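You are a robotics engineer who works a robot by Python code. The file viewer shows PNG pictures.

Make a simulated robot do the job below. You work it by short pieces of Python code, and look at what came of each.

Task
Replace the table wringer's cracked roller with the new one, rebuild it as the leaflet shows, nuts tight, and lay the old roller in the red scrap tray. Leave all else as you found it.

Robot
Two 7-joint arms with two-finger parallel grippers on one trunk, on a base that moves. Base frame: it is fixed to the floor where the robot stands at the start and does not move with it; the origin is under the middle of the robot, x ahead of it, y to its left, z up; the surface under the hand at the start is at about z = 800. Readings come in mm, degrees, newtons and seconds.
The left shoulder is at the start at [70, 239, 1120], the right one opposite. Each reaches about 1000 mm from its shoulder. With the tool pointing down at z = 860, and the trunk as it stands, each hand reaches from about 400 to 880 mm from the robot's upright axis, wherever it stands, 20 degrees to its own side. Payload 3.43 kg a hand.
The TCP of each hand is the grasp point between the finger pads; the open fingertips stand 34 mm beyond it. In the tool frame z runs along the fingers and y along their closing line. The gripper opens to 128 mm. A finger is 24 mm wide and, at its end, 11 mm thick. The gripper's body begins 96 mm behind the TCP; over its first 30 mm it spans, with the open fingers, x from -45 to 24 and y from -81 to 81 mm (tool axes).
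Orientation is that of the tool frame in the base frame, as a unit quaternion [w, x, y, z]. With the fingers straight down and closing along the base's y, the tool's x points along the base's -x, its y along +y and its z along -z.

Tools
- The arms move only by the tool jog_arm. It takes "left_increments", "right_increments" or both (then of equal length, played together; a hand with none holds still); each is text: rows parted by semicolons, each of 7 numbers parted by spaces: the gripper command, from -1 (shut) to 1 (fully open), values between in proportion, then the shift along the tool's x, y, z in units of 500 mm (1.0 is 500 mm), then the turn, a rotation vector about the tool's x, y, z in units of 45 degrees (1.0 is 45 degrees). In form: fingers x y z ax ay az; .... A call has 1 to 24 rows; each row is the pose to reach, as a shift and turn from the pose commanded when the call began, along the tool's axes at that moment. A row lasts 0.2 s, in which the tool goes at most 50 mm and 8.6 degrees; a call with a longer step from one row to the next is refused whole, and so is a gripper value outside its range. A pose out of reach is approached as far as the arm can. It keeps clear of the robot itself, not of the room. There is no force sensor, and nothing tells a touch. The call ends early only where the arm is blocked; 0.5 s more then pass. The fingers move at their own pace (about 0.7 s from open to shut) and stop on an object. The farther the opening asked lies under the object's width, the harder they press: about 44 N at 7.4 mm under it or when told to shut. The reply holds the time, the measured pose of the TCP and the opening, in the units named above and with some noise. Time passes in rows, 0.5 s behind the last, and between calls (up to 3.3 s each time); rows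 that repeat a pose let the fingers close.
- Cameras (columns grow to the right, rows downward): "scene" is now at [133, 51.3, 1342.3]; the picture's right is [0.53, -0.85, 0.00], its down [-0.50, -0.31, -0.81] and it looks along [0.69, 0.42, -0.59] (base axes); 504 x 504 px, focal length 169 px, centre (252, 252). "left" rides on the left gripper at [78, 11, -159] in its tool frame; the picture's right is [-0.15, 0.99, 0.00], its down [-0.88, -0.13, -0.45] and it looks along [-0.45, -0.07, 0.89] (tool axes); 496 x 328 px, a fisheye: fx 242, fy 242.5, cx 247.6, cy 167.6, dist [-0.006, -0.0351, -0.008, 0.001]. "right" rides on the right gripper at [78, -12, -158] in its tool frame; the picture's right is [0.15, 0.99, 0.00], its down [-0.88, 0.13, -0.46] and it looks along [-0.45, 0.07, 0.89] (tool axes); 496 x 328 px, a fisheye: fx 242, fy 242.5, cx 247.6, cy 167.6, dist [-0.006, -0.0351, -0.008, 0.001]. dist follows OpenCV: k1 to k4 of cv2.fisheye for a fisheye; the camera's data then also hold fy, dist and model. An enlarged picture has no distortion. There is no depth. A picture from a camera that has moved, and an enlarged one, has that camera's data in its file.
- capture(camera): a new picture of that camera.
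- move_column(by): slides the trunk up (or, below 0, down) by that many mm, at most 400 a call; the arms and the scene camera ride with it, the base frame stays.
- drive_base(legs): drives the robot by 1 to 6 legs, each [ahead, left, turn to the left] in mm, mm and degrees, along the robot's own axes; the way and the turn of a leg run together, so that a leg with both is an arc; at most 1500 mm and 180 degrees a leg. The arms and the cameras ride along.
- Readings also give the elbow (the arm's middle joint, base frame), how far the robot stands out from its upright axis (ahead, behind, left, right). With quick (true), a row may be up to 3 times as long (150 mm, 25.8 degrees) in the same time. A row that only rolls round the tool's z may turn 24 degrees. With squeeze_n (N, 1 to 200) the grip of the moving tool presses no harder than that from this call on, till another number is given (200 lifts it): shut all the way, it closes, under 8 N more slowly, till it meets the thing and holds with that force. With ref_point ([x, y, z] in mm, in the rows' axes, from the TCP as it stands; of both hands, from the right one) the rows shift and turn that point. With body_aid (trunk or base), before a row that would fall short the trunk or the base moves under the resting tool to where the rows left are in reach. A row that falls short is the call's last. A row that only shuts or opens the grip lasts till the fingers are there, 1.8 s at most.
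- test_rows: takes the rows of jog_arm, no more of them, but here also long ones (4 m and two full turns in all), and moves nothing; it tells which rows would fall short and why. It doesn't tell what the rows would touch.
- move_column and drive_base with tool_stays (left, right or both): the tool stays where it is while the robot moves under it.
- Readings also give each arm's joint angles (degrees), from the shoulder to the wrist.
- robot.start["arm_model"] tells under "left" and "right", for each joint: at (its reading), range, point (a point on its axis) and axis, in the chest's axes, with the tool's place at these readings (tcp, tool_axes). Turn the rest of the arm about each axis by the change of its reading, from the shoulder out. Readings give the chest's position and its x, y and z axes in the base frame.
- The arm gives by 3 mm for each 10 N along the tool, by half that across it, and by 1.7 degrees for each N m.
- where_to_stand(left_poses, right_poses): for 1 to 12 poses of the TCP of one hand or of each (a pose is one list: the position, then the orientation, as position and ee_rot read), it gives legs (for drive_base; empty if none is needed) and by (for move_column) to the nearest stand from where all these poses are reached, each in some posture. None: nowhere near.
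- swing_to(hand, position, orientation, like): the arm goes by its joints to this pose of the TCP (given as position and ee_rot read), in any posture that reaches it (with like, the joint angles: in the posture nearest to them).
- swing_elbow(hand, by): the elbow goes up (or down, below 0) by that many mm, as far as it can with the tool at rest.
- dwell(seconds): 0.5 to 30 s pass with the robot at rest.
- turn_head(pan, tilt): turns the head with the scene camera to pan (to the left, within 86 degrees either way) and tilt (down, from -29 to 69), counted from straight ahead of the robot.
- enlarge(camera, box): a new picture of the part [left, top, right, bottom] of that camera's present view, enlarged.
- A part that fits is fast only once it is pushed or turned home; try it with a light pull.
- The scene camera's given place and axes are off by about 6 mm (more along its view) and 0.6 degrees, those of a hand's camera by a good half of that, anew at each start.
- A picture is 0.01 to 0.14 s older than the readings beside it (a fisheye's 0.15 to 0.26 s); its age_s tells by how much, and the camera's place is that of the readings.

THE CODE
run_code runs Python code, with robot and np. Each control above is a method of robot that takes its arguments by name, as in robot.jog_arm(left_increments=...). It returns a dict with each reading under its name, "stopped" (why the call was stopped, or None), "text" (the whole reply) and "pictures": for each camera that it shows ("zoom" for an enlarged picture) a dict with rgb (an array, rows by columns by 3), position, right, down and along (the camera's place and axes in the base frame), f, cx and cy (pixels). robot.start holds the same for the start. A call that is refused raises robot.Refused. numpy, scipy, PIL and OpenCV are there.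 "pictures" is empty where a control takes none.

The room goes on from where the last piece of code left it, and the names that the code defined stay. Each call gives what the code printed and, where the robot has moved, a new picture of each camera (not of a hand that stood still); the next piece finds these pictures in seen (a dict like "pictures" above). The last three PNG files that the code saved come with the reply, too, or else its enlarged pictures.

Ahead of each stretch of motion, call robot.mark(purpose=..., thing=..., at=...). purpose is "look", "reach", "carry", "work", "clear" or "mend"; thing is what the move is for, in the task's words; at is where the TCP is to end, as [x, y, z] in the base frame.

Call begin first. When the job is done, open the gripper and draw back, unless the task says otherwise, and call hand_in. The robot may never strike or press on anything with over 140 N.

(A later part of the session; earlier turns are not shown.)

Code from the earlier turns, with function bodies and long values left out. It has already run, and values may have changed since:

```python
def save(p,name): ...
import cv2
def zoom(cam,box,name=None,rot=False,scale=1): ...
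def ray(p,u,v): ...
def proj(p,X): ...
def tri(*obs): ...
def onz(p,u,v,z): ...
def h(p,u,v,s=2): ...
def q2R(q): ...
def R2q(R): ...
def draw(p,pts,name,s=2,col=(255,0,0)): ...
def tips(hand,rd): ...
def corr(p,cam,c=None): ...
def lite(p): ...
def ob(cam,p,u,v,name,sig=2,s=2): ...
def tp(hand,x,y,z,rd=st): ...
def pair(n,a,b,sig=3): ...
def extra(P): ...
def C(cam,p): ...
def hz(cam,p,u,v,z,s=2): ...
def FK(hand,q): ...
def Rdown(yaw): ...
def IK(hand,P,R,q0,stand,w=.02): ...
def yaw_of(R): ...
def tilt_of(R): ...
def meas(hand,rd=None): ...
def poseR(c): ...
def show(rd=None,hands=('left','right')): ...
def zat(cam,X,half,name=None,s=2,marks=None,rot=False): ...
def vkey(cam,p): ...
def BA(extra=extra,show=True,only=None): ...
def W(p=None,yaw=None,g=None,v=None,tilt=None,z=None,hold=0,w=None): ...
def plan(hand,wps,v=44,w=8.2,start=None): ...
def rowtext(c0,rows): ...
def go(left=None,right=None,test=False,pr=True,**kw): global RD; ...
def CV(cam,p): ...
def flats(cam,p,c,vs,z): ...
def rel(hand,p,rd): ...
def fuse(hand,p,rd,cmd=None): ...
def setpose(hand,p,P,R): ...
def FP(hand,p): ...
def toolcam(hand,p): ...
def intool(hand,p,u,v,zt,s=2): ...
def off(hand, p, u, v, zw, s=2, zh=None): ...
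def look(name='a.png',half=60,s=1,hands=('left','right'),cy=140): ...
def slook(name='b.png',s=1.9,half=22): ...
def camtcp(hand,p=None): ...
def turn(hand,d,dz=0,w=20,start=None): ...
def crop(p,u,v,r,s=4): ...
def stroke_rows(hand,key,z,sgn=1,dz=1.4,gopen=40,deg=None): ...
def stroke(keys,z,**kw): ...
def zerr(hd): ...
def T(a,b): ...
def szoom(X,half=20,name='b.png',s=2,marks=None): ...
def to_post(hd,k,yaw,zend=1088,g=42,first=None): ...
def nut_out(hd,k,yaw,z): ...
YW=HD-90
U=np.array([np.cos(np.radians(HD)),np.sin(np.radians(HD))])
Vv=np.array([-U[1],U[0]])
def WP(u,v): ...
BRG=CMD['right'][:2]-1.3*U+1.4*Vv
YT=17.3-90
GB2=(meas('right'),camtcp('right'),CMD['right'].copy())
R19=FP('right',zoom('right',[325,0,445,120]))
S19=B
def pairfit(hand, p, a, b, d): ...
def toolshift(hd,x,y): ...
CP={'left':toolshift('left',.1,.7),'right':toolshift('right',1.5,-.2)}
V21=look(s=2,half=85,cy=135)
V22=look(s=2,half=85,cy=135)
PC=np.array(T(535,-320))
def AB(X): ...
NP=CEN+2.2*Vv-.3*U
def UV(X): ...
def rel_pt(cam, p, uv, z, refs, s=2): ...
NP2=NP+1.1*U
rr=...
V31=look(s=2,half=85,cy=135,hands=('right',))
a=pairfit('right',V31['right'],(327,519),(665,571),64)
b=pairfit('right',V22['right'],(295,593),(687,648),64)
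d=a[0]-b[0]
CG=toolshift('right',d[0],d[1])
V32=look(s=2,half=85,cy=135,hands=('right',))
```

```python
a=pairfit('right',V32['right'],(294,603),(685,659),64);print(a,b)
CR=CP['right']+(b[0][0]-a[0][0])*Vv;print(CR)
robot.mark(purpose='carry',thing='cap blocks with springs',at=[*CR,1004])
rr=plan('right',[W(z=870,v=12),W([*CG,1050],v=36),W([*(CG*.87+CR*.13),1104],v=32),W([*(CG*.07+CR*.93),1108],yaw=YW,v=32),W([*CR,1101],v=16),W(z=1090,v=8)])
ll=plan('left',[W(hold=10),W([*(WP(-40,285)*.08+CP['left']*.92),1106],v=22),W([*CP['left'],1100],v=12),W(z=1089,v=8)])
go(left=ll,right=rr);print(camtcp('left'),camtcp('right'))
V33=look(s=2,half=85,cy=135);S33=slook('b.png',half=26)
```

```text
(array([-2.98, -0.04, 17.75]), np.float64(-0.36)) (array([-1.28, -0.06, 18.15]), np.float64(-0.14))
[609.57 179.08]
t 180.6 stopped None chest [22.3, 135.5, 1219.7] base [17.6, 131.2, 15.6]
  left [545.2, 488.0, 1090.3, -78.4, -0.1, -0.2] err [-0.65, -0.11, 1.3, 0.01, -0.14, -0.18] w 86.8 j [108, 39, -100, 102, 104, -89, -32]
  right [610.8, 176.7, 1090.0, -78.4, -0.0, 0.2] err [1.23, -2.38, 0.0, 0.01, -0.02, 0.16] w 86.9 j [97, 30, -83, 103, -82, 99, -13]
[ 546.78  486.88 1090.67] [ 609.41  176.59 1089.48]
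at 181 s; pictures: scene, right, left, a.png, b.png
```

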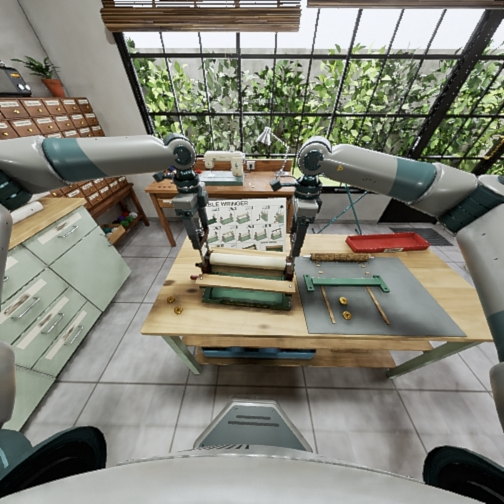

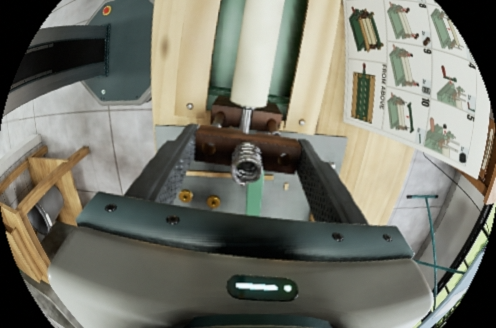

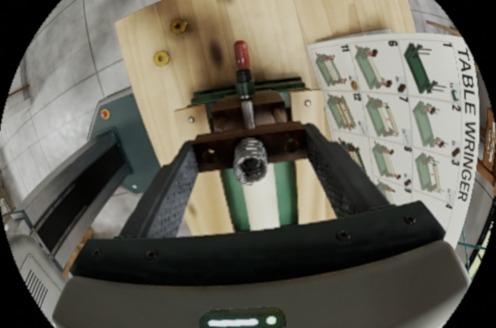

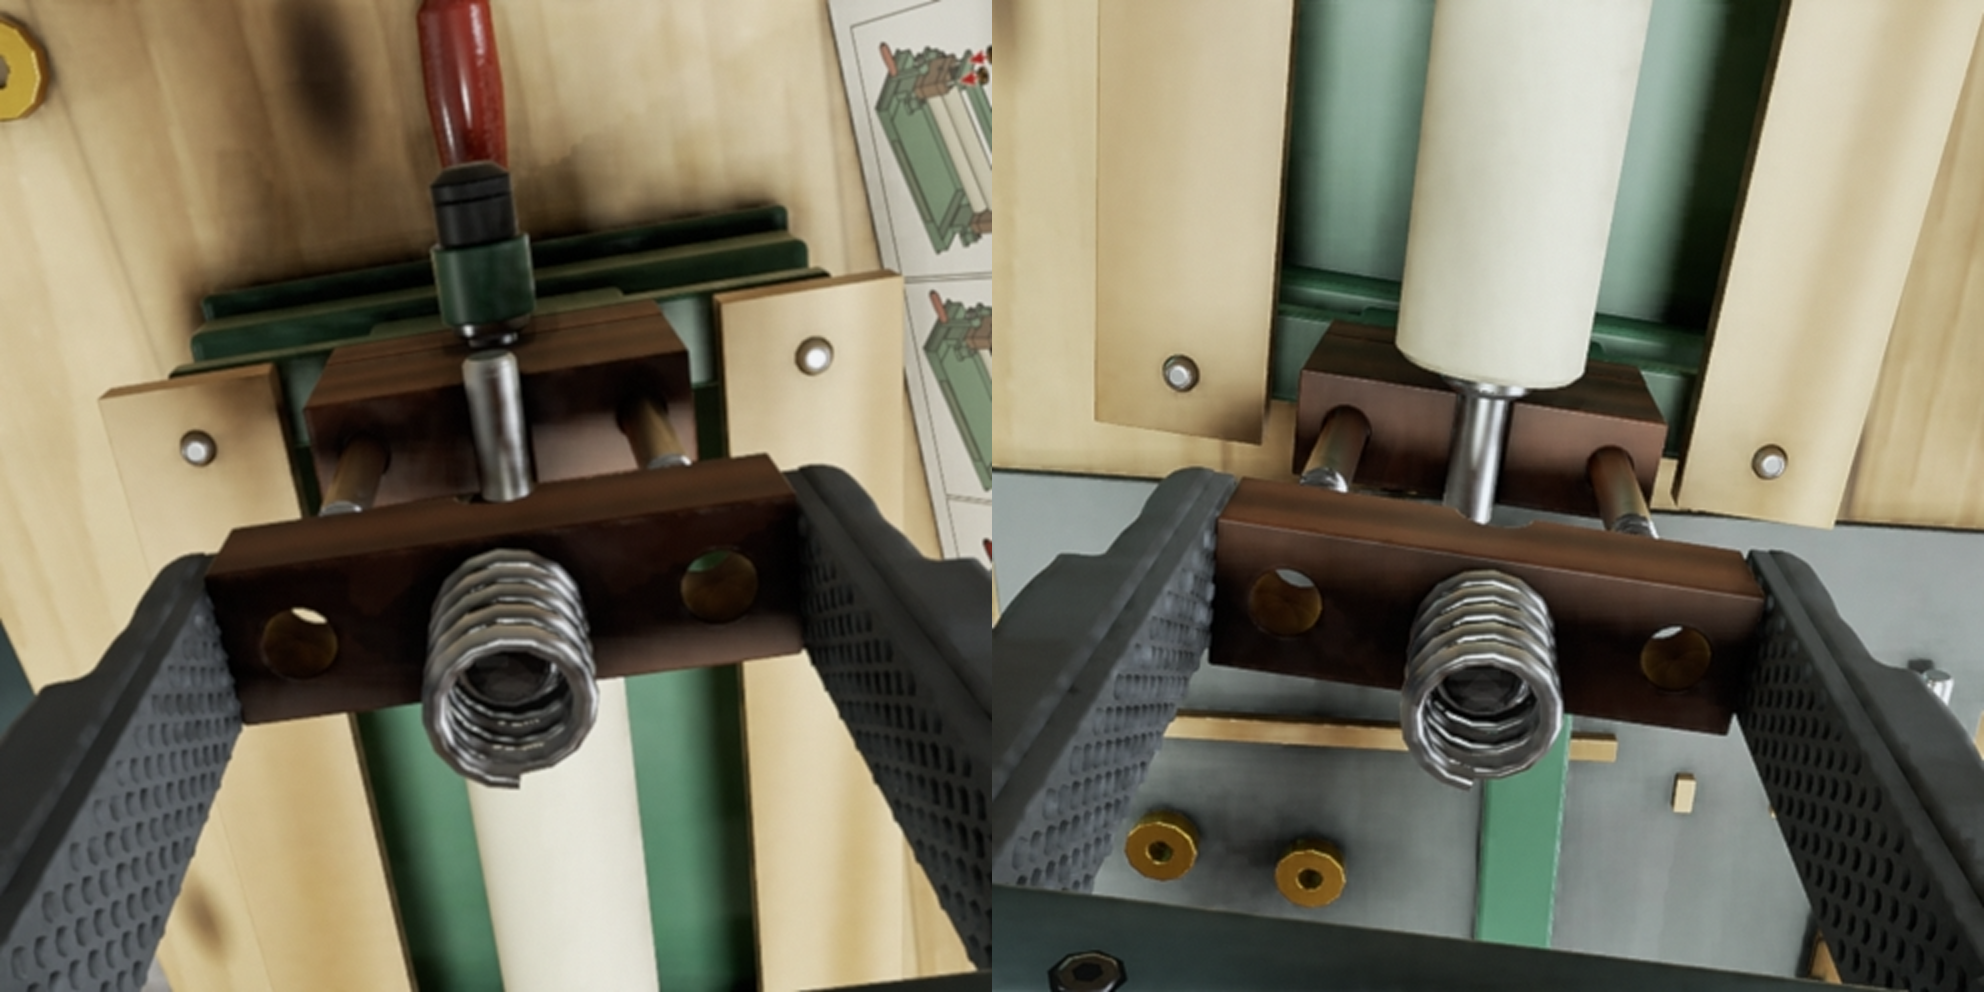

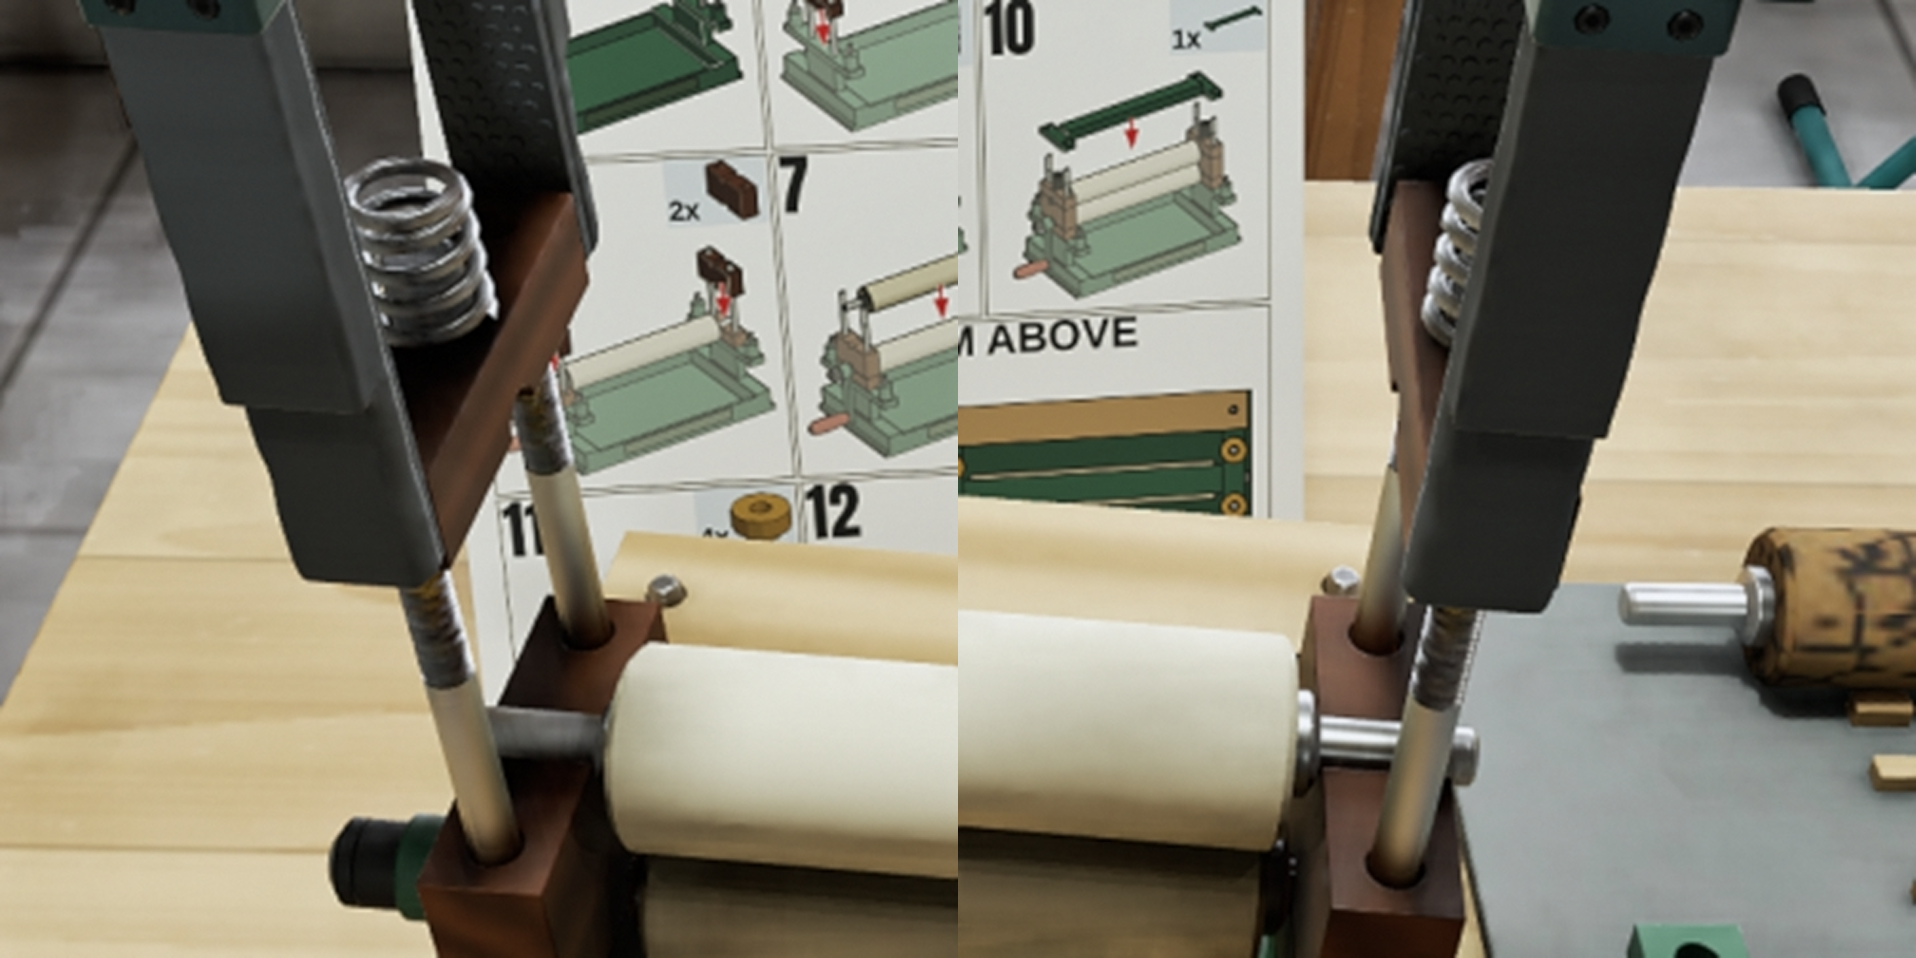

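```python
def track(p0,p1,uv,r=22,R_=30,s=2):
    a=cv2.cvtColor(cv2.resize(p0['rgb'],None,fx=s,fy=s,interpolation=cv2.INTER_CUBIC),cv2.COLOR_RGB2GRAY);b=cv2.cvtColor(cv2.resize(p1['rgb'],None,fx=s,fy=s,interpolation=cv2.INTER_CUBIC),cv2.COLOR_RGB2GRAY)
    u,v=[int(x) for x in uv];t=a[v-r:v+r+1,u-r:u+r+1];u0=max(u-r-R_,0);v0=max(v-r-R_,0)
    m=cv2.matchTemplate(b[v0:v+r+R_+1,u0:u+r+R_+1],t,cv2.TM_CCOEFF_NORMED);j,i=np.unravel_index(m.argmax(),m.shape)
    def sub(x,y,z): return .5*(x-z)/(x-2*y+z)
    di=sub(*m[j,i-1:i+2]) if 0<i<m.shape[1]-1 else 0;dj=sub(*m[j-1:j+2,i]) if 0<j<m.shape[0]-1 else 0
    return (u0+i+r+di,v0+j+r+dj)
for hd,pins,holes in(('left',[(197,452),(822,357)],[(355,462),(650,420)]),('right',[(189,367),(781,457)],[(358,420),(623,460)])):
    for nm,pp,d in(('pins',pins,155.7),('postfeet',holes,64)):
        q=[track(V22[hd],V33[hd],x) for x in pp]
        a=pairfit(hd,V22[hd],*pp,d);b=pairfit(hd,V33[hd],*q,d);print(hd,nm,np.round(q,1).tolist(),a,b,b[0]-a[0])
print('holes L',pairfit('left',V33['left'],(299,643),(719,585),64),'R',pairfit('right',V33['right'],(293,602),(684,657),64))
print('seated posts L',pairfit('left',V21['left'],(221,857),(797,788),64),'pins',pairfit('left',V21['left'],(100,569),(926,451),155.7))
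print('seated posts R',pairfit('right',V21['right'],(219,766),(747,838),64),'pins',pairfit('right',V21['right'],(92,459),(873,575),155.7))
```

```text
left pins [[196.1, 450.8], [815.1, 355.7]] (array([  0.58,   0.16, 151.06]), np.float64(0.02)) (array([  0.32,  -0.82, 154.03]), np.float64(0.1)) [-0.26 -0.99  2.97]
left postfeet [[355.7, 457.9], [644.9, 418.3]] (array([  3.14,  -0.28, 108.71]), np.float64(-0.42)) (array([  2.33,  -0.84, 114.43]), np.float64(-0.74)) [-0.81 -0.56  5.72]
right pins [[187.2, 375.1], [778.7, 463.3]] (array([ -1.16,  -0.32, 154.13]), np.float64(-0.1)) (array([ -2.98,  -0.61, 153.7 ]), np.float64(0.04)) [-1.82 -0.29 -0.43]
right postfeet [[354.5, 427.9], [619.1, 466.6]] (array([ -0.51,  -0.15, 125.04]), np.float64(-0.13)) (array([ -2.34,  -0.78, 124.9 ]), np.float64(0.1)) [-1.83 -0.63 -0.14]
holes L (array([ 0.7 , -0.24, 19.44]), np.float64(-0.1)) R (array([-2.83, -0.23, 17.96]), np.float64(-0.2))
seated posts L (array([ -0.1 ,  -1.04, -37.06]), np.float64(-0.53)) pins (array([ 0.65, -0.43, 68.68]), np.float64(-0.16))
seated posts R (array([ -0.55,  -1.12, -38.75]), np.float64(-0.6)) pins (array([-0.7 , -0.25, 67.63]), np.float64(-0.26))
at 181 s; pictures: none, as the robot has not moved
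```

```python
CL=toolshift('left',-.4,-.6);CR=toolshift('right',-.15,-.4)
go(left=plan('left',[W([*CL,1086]),W(z=1075.5)],v=4),right=plan('right',[W([*CR,1087]),W(z=1076.5)],v=4));print(zerr('left'),zerr('right'))
V34=look(s=2,half=85,cy=135)
```

```text
t 182.7 stopped None chest [22.3, 135.5, 1219.7] base [17.6, 131.2, 15.6]
  left [546.4, 488.1, 1075.2, -78.4, -0.1, -0.2] err [1.06, 0.5, -0.3, 0.01, -0.14, -0.18] w 86.8 j [107, 39, -100, 102, 103, -88, -32]
  right [608.0, 177.8, 1075.8, -78.4, -0.0, 0.2] err [-1.21, -1.06, -0.7, 0.01, -0.02, 0.16] w 86.9 j [96, 30, -84, 104, -83, 98, -12]
0.07702093448688174 -0.8425111915248635
at 183 s; pictures: scene, right, left, a.png
```

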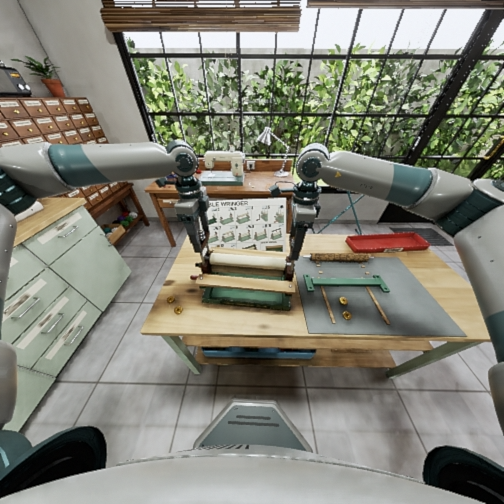

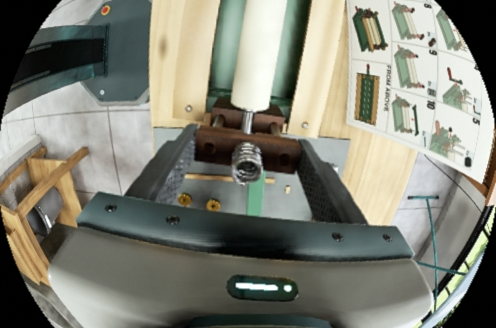

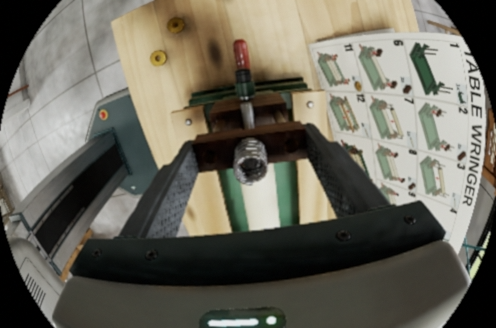

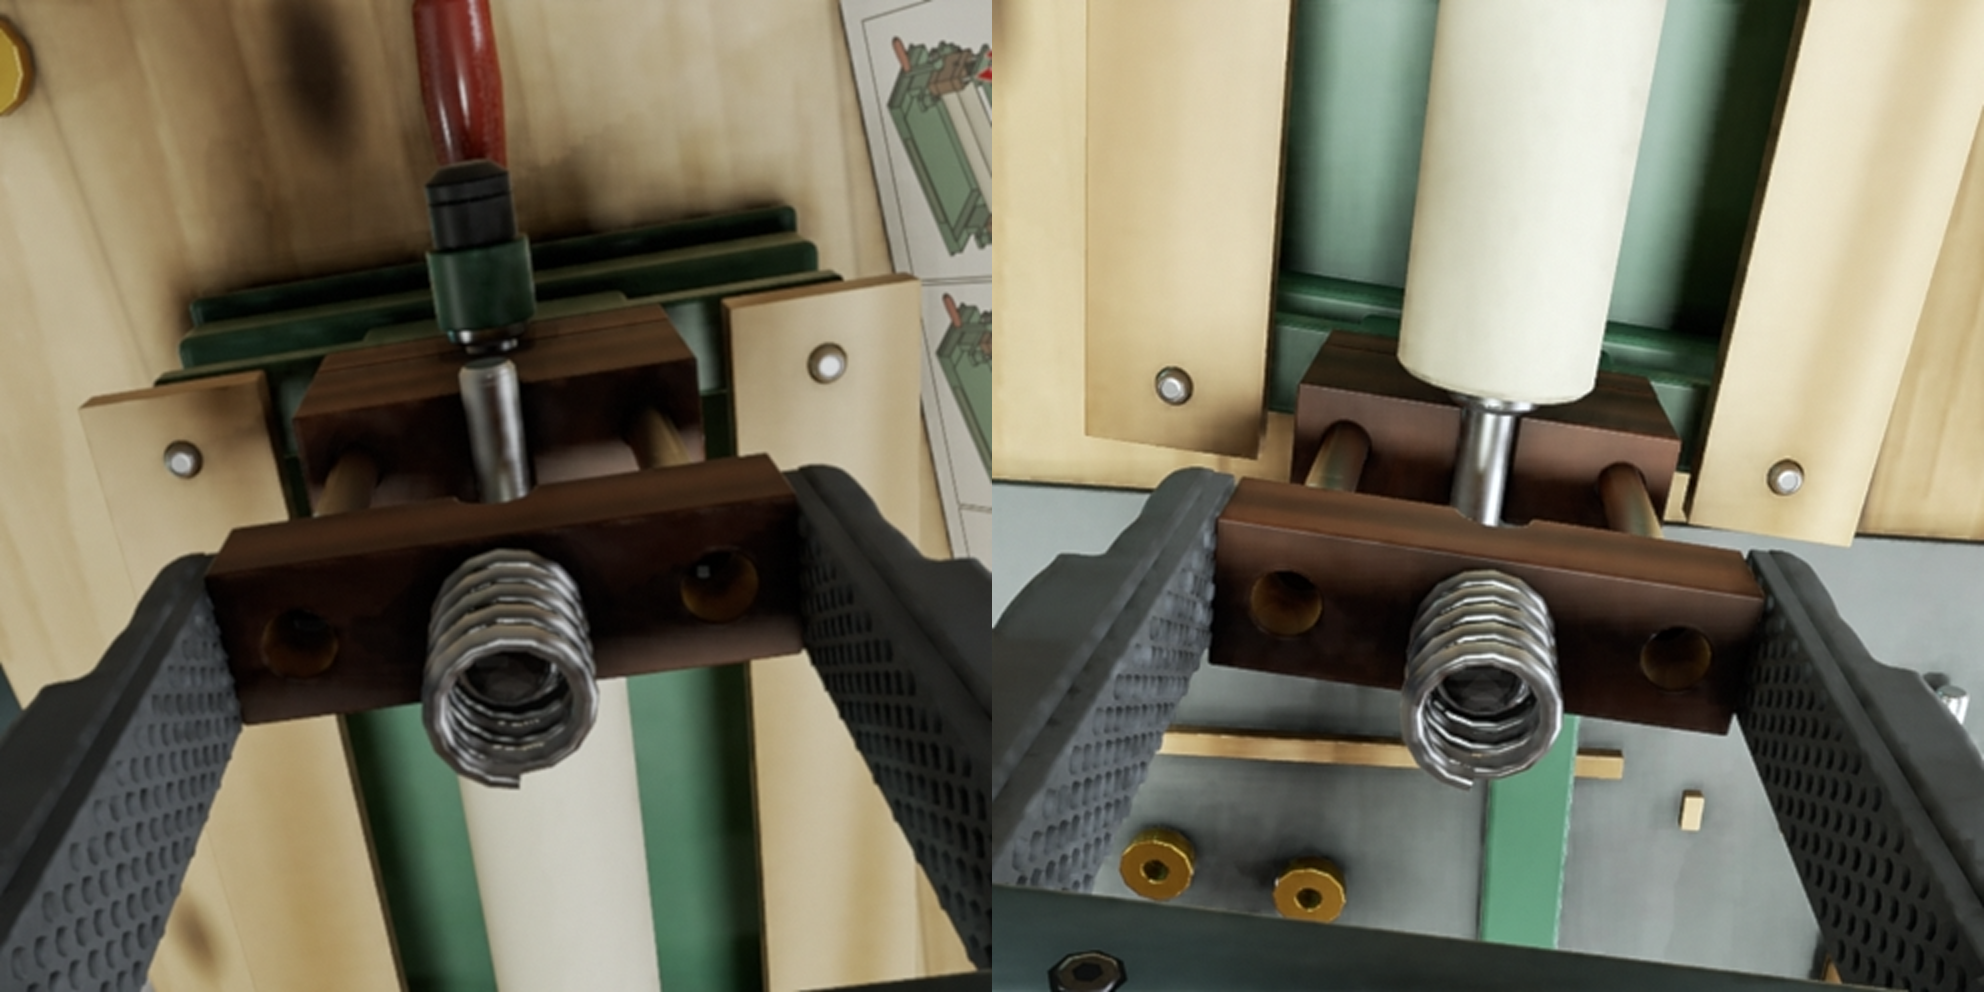

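```python
go(left=plan('left',[W(z=1012,v=12),W(z=1003.5,v=5)]),right=plan('right',[W(z=1010.5,v=12),W(z=1002,v=5)]));print(camtcp('left'),camtcp('right'))
V35=look(s=2,half=85,cy=135);S35=slook('b.png',half=26)
for hd,pins in(('left',[(100,569),(926,451)]),('right',[(92,459),(873,575)])):
    q=[track(V21[hd],V35[hd],x) for x in pins];print(hd,pairfit(hd,V21[hd],*pins,155.7),pairfit(hd,V35[hd],*q,155.7))
```

```text
t 184.9 stopped None chest [20.3, 134.5, 1224.7] base [17.6, 131.2, 15.6]
  left [547.3, 488.1, 1004.7, -78.4, -0.2, 0.1] err [1.96, 0.5, 1.2, 0.01, -0.18, 0.14] w 86.8 j [101, 39, -103, 103, 97, -82, -31]
  right [608.0, 178.0, 1003.3, -78.3, -0.1, 0.1] err [-1.21, -0.86, 1.3, 0.1, -0.09, 0.07] w 86.9 j [90, 31, -87, 105, -90, 93, -12]
[ 547.2   486.09 1005.98] [ 609.63  178.98 1003.71]
left (array([ 0.65, -0.43, 68.68]), np.float64(-0.16)) (array([ 0.56, -0.52, 68.74]), np.float64(-0.05))
right (array([-0.7 , -0.25, 67.63]), np.float64(-0.26)) (array([-3.46,  0.62, 67.4 ]), np.float64(-0.13))
at 185 s; pictures: scene, right, left, a.png, b.png
```

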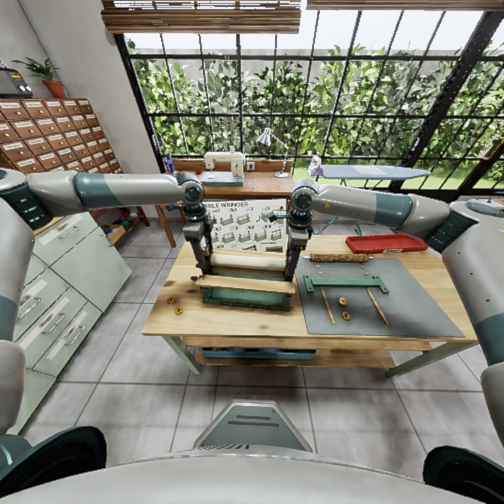

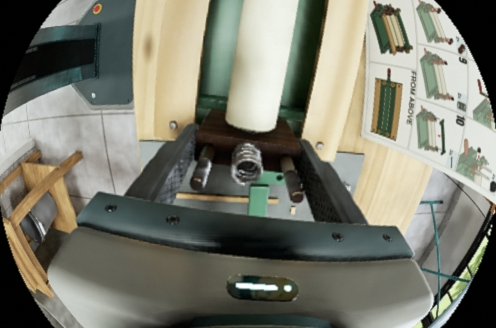

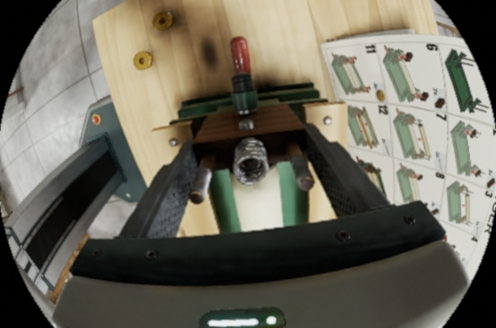

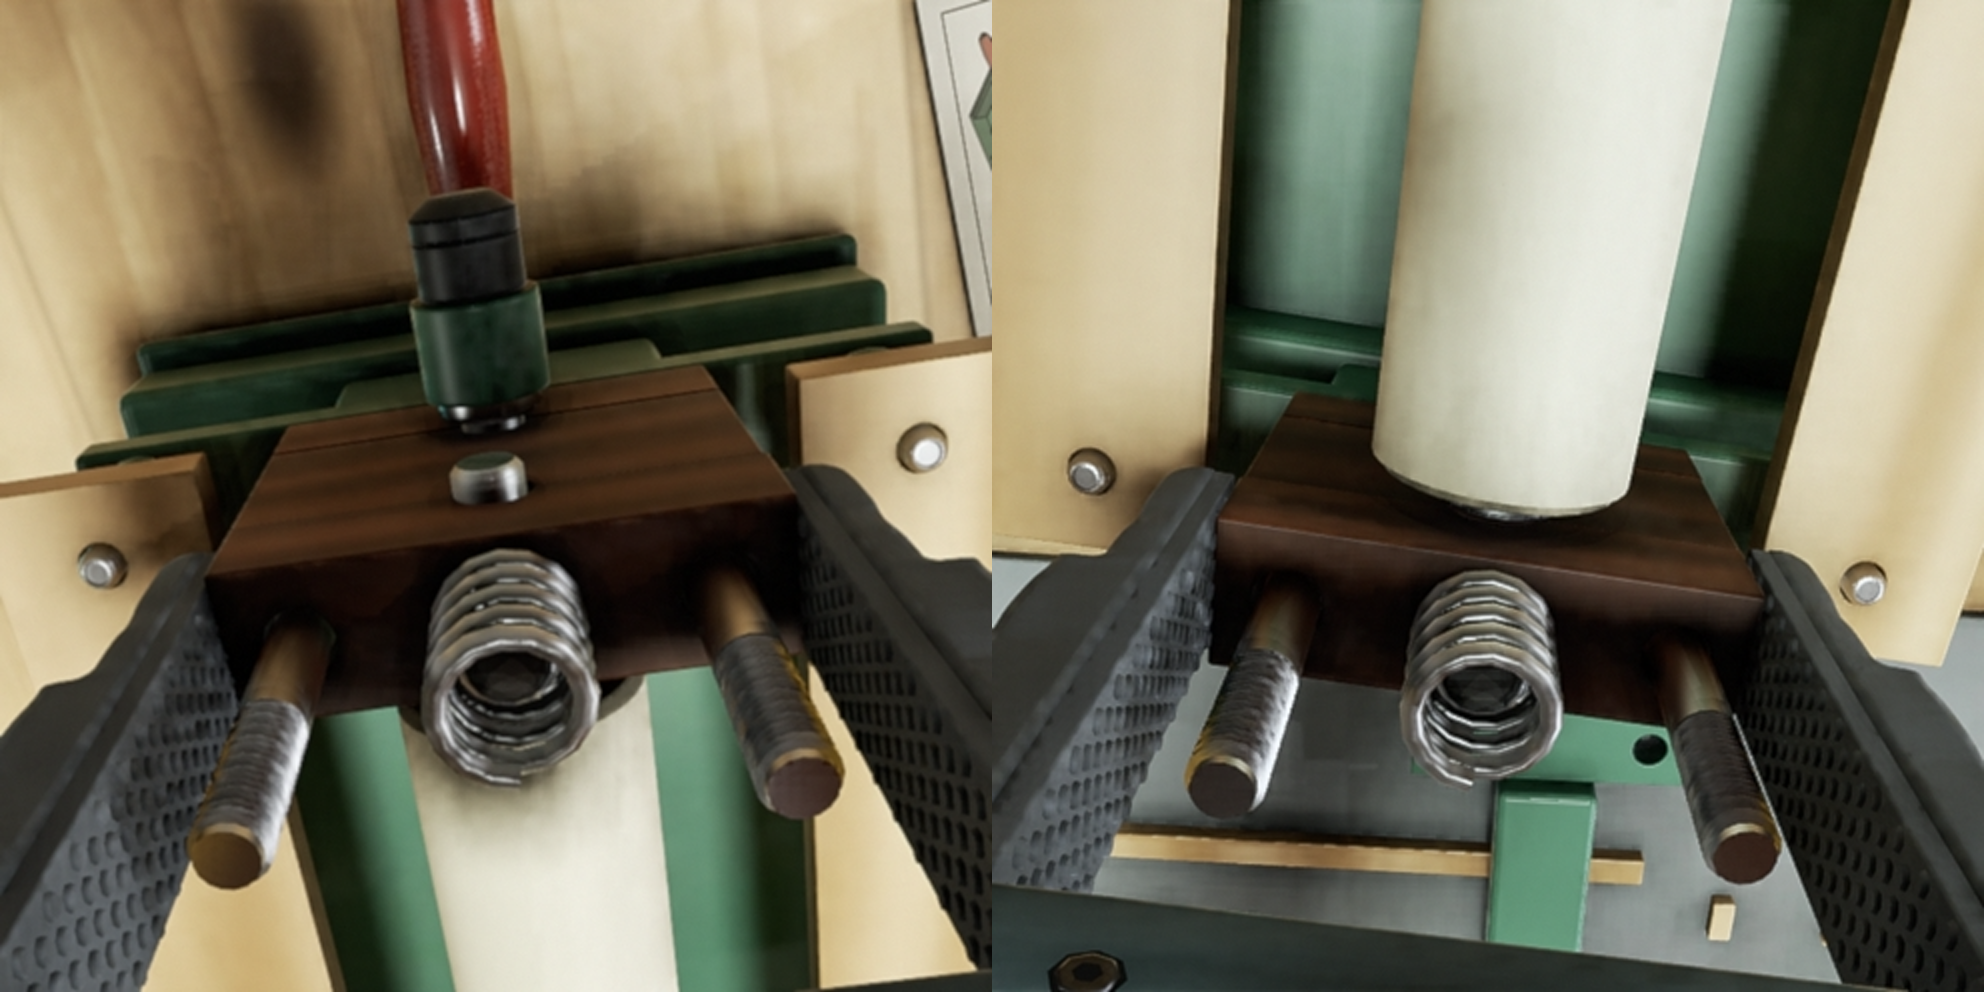

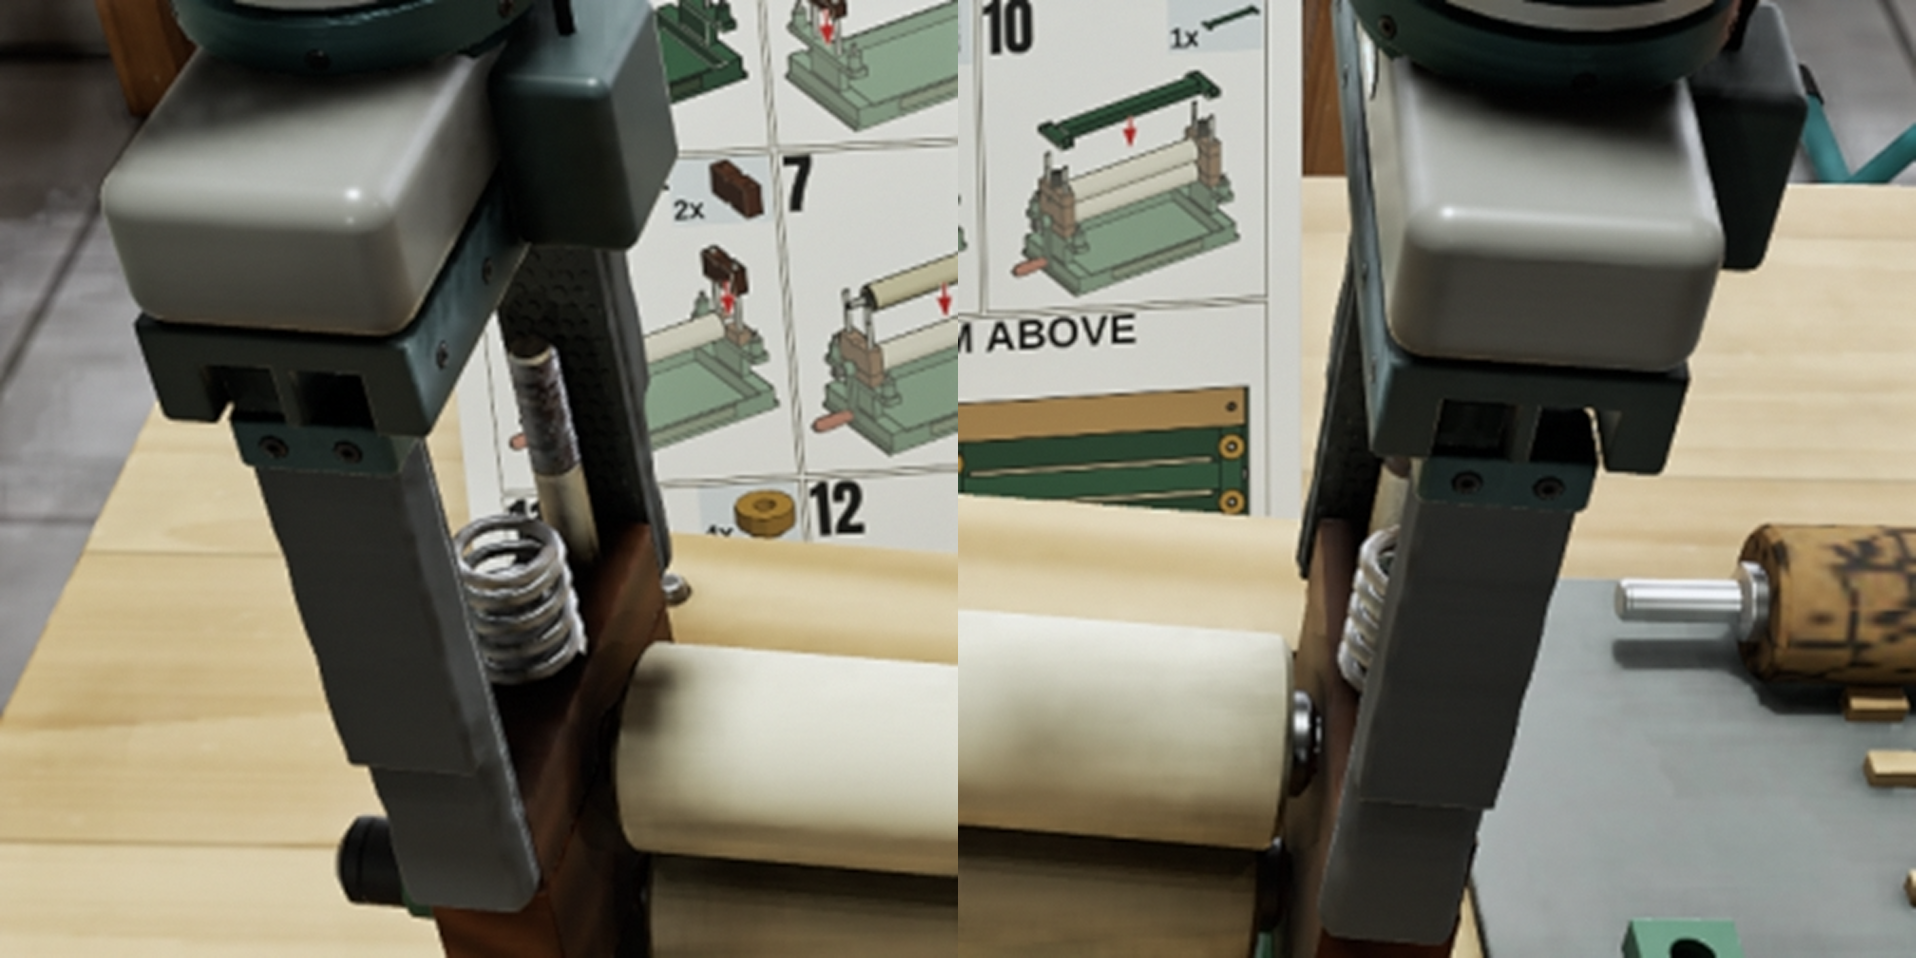

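```python
PB2=np.array([713.2,-70.8])
robot.mark(purpose='reach',thing='bridge',at=[*PB2,851])
rr=plan('right',[W(z=1003.3,g=104,hold=1),W(z=1088,v=30),W([*(CR*.88+PB2*.12),1104]),W([*(CR*.2+PB2*.8),1085],yaw=YT,g=60),W([*PB2,1030],g=52),W(z=915),W(z=880,v=22)])
ll=plan('left',[W(z=1005,g=104,hold=1),W(z=1092,v=30),W([*WP(-12,240),1125],v=25)])
go(left=ll,right=rr);print(camtcp('right'))
V36=zoom('right',[188,86,308,206],'a.png',False,2);B=szoom([*PB2,820],60,'b.png');S36=slook('c.png',half=26)
```

```text
t 189.3 stopped None chest [21.7, 134.9, 1223.7] base [17.6, 131.2, 15.6]
  left [518.2, 565.5, 1124.3, -78.4, -0.1, 0.2] err [0.92, 1.38, -0.7, 0.01, -0.11, 0.23] w 104.0 j [110, 47, -98, 101, 105, -94, -41]
  right [713.4, -71.4, 877.8, -72.8, 0.0, 0.0] err [0.2, -0.6, -2.2, -0.15, 0.0, 0.0] w 51.6 j [78, 55, -88, 95, -98, 82, -52]
[711.72 -71.48 879.16]
at 189 s; pictures: scene, right, left, a.png, b.png, c.png
```

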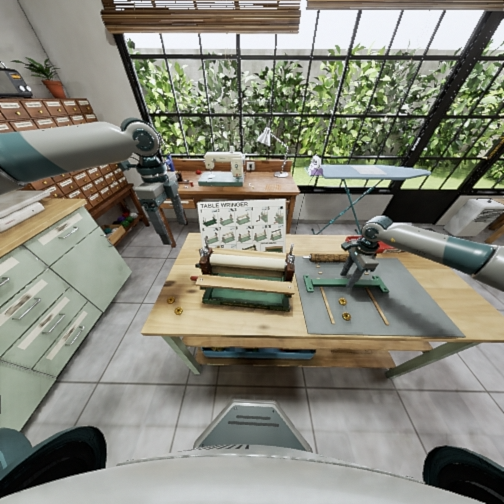

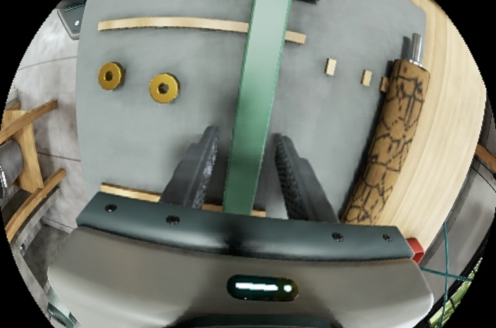

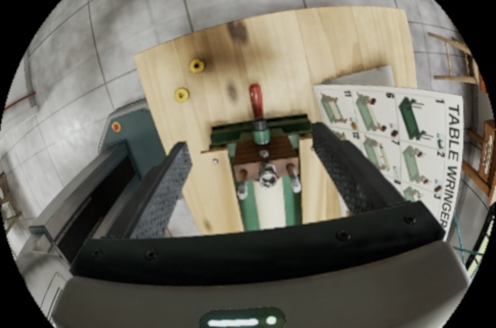

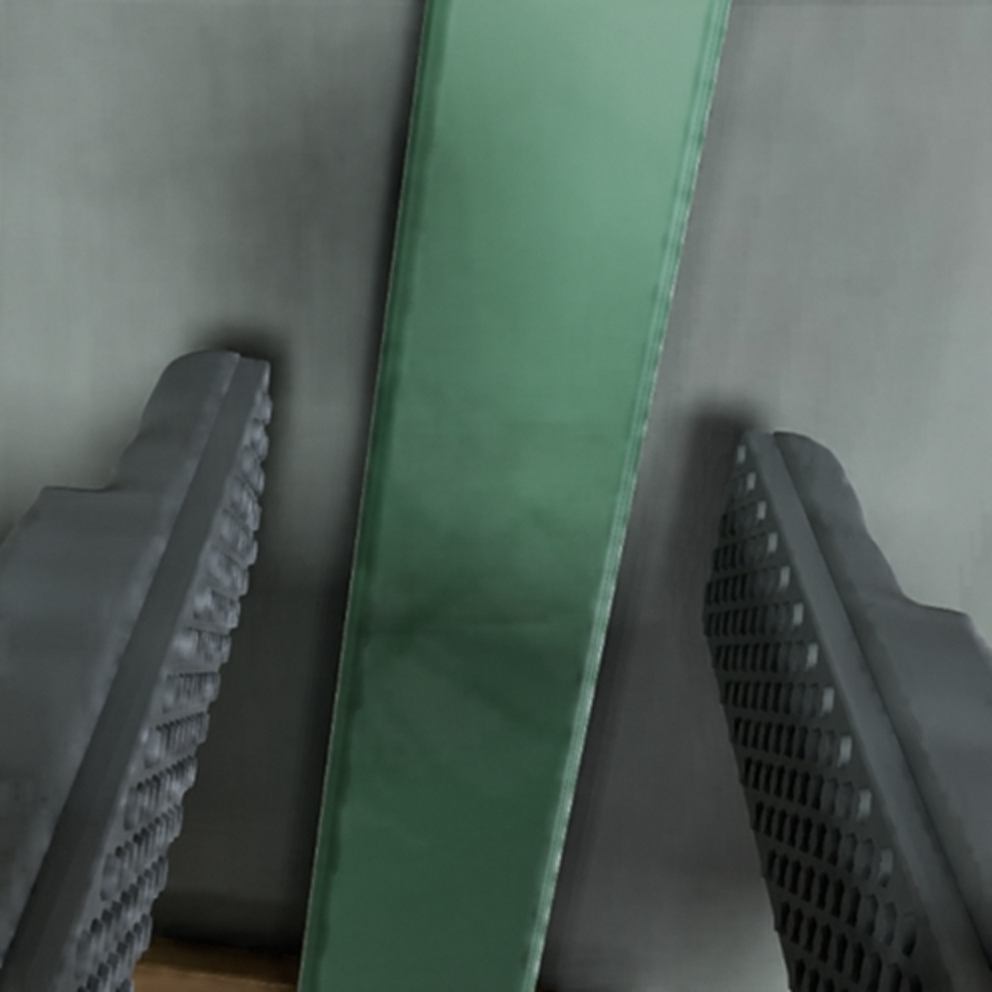

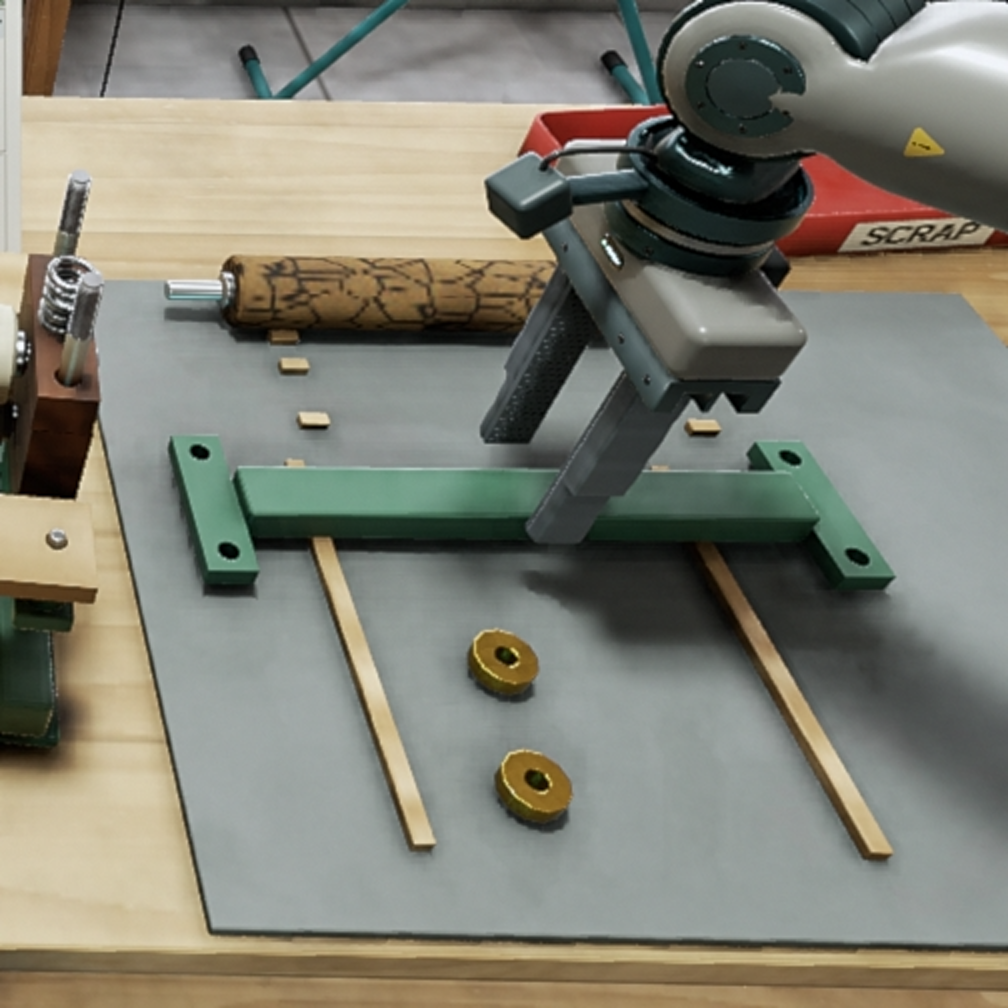

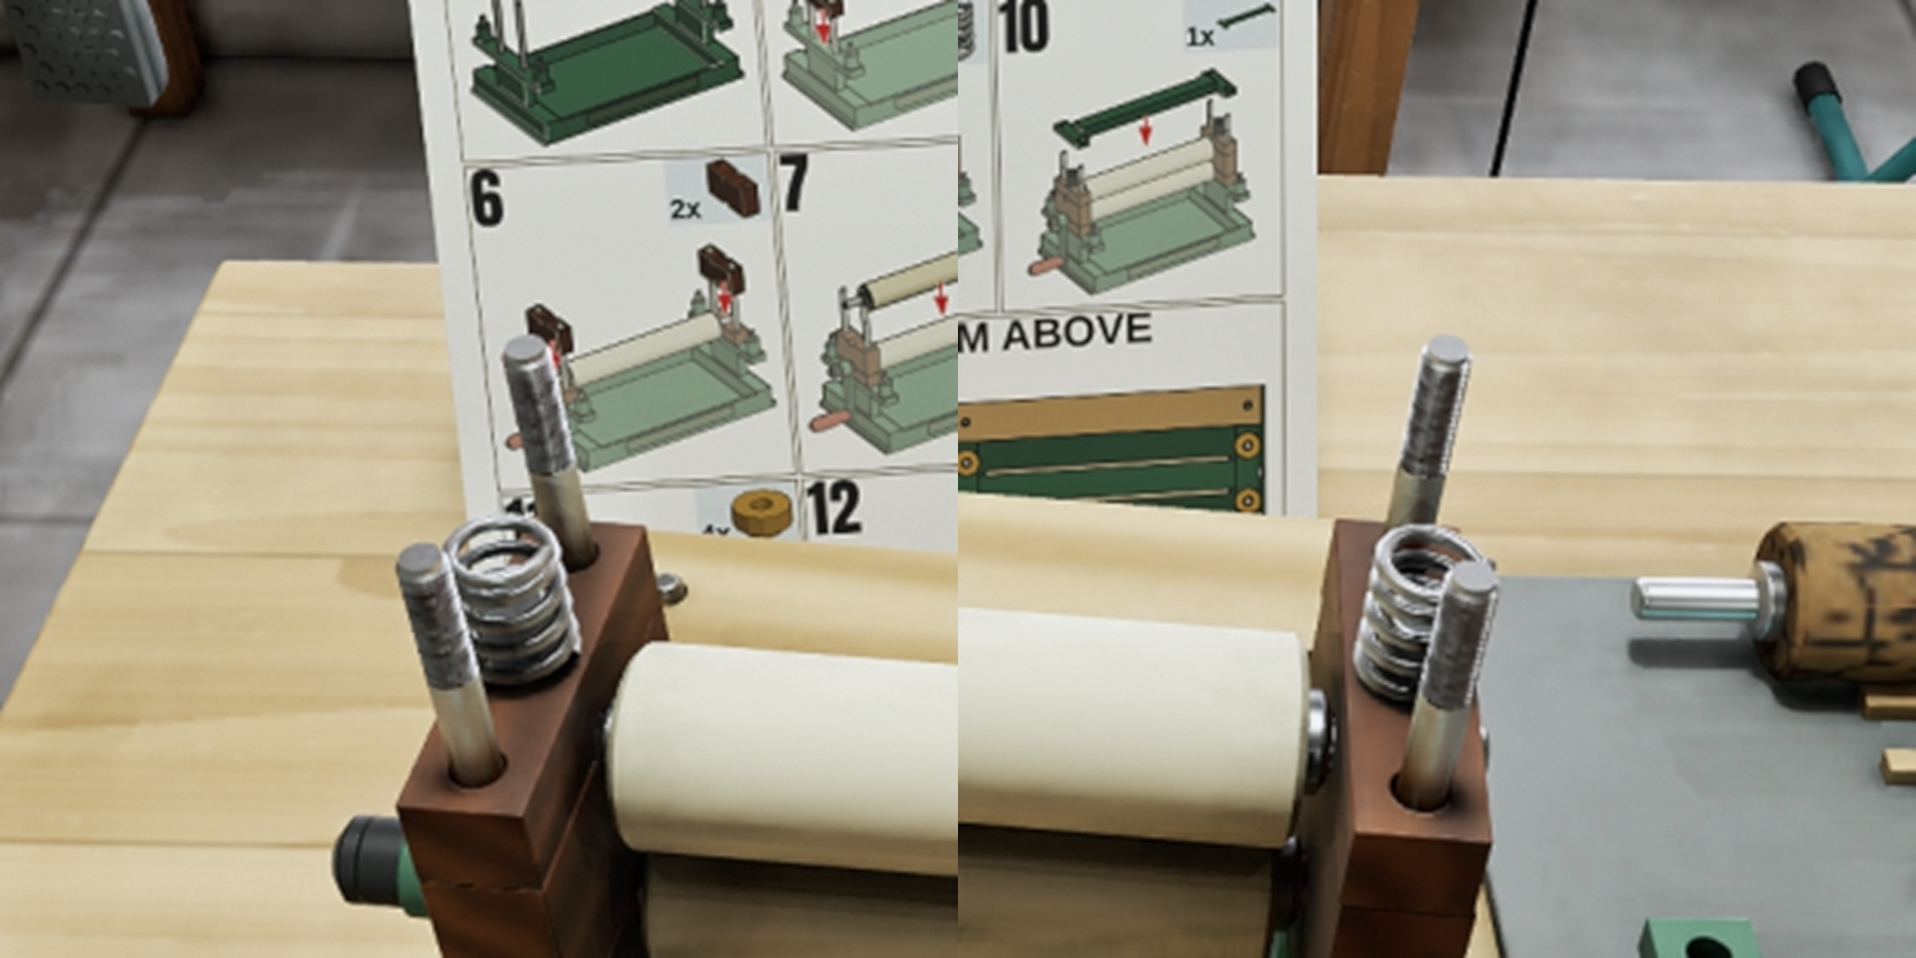

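```python
zt=878.6-835
for a,b in[((425,0),(731,0)),((358,500),(633,500)),((299,990),(540,990))]:
    A=intool('right',V36,*a,zt);B_=intool('right',V36,*b,zt);print((A+B_)/2,B_[1]-A[1]);yo=(A+B_)[1]/2
hs=[AB(hz('scene',B,*uv,825.5)) for uv in[(199,452),(229,551),(790,457),(856,556)]];print(np.array(hs),np.mean(hs,0),AB(camtcp('right')),AB(meas('right')))
hs=[AB(hz('scene',S19,*uv,825.5)) for uv in[(202,450),(232,549),(797,456),(864,554)]];print(np.mean(hs,0),AB(GB2[0]),AB(GB2[1]))
```

```text
[52.51  0.91 43.6 ] 31.70245403880388
[-4.15  0.8  43.6 ] 32.153759193295535
[-75.76   1.31  43.6 ] 32.241411627227265
[[ 692.64 -122.22  825.5 ]
 [ 628.45 -122.65  825.5 ]
 [ 691.74 -442.49  825.5 ]
 [ 627.83 -441.8   825.5 ]] [ 660.17 -282.29  825.5 ] [ 658.27 -279.89  879.16] [ 659.89 -280.32  877.8 ]
[ 659.95 -282.32  825.5 ] [ 660.71 -281.41  851.3 ] [ 658.4  -281.02  852.59]
at 189 s; pictures: none, as the robot has not moved
```

```python
BG=toolshift('right',-1.2,.9)
go(right=plan('right',[W([*BG,852.8],hold=1),W(g=0)],v=14));g=(AB(camtcp('right'))+AB(meas('right')))/2;print(g)
R37=zoom('right',[325,0,445,120])
try:
    q=track(R19,R37,(102,523),r=40);print(q,intool('right',R19,102,523,26.5),intool('right',R37,*q,26.5))
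except Exception as e:print(e)
BH=BRG+(g[1]+281.2)*Vv
robot.mark(purpose='carry',thing='bridge',at=[*BH,1056])
rr=plan('right',[W(z=880,v=14),W([*BG,1050],v=38),W([*(BG*.88+BH*.12),1104],v=36),W([*(BG*.07+BH*.93),1108],yaw=YW,v=36),W([*BH,1100],v=18),W(z=1089,v=8)])
go(right=rr);print(camtcp('right'))
S38=slook('b.png');L38=zoom('left',[220,135,320,235],'a.png',False,2);V38=zoom('right',[200,0,330,130])
```

```text
t 191.1 stopped None chest [21.2, 134.9, 1223.7] base [17.6, 131.2, 15.6]
  right [711.8, -74.9, 852.8, -72.8, 0.0, 0.0] err [-2.62, -3.22, 0.0, -0.15, 0.0, 0.0] w 31.8 j [75, 55, -89, 93, -99, 80, -52]
[ 657.51 -283.22  852.73]
(np.float64(104.88503243774176), np.float64(514.0855719223619)) [158.7  31.6  26.5] [160.44  31.8   26.5 ]
t 197.0 stopped None chest [22.6, 138.0, 1225.4] base [17.6, 131.2, 15.6]
  right [578.7, 328.6, 1089.0, -78.6, -0.2, 0.1] err [1.55, -2.96, 0.0, -0.15, -0.25, 0.06] w 31.8 j [97, 10, -84, 89, -84, 98, -7]
[ 577.77  327.83 1087.69]
at 197 s; pictures: scene, right, b.png, a.png
```

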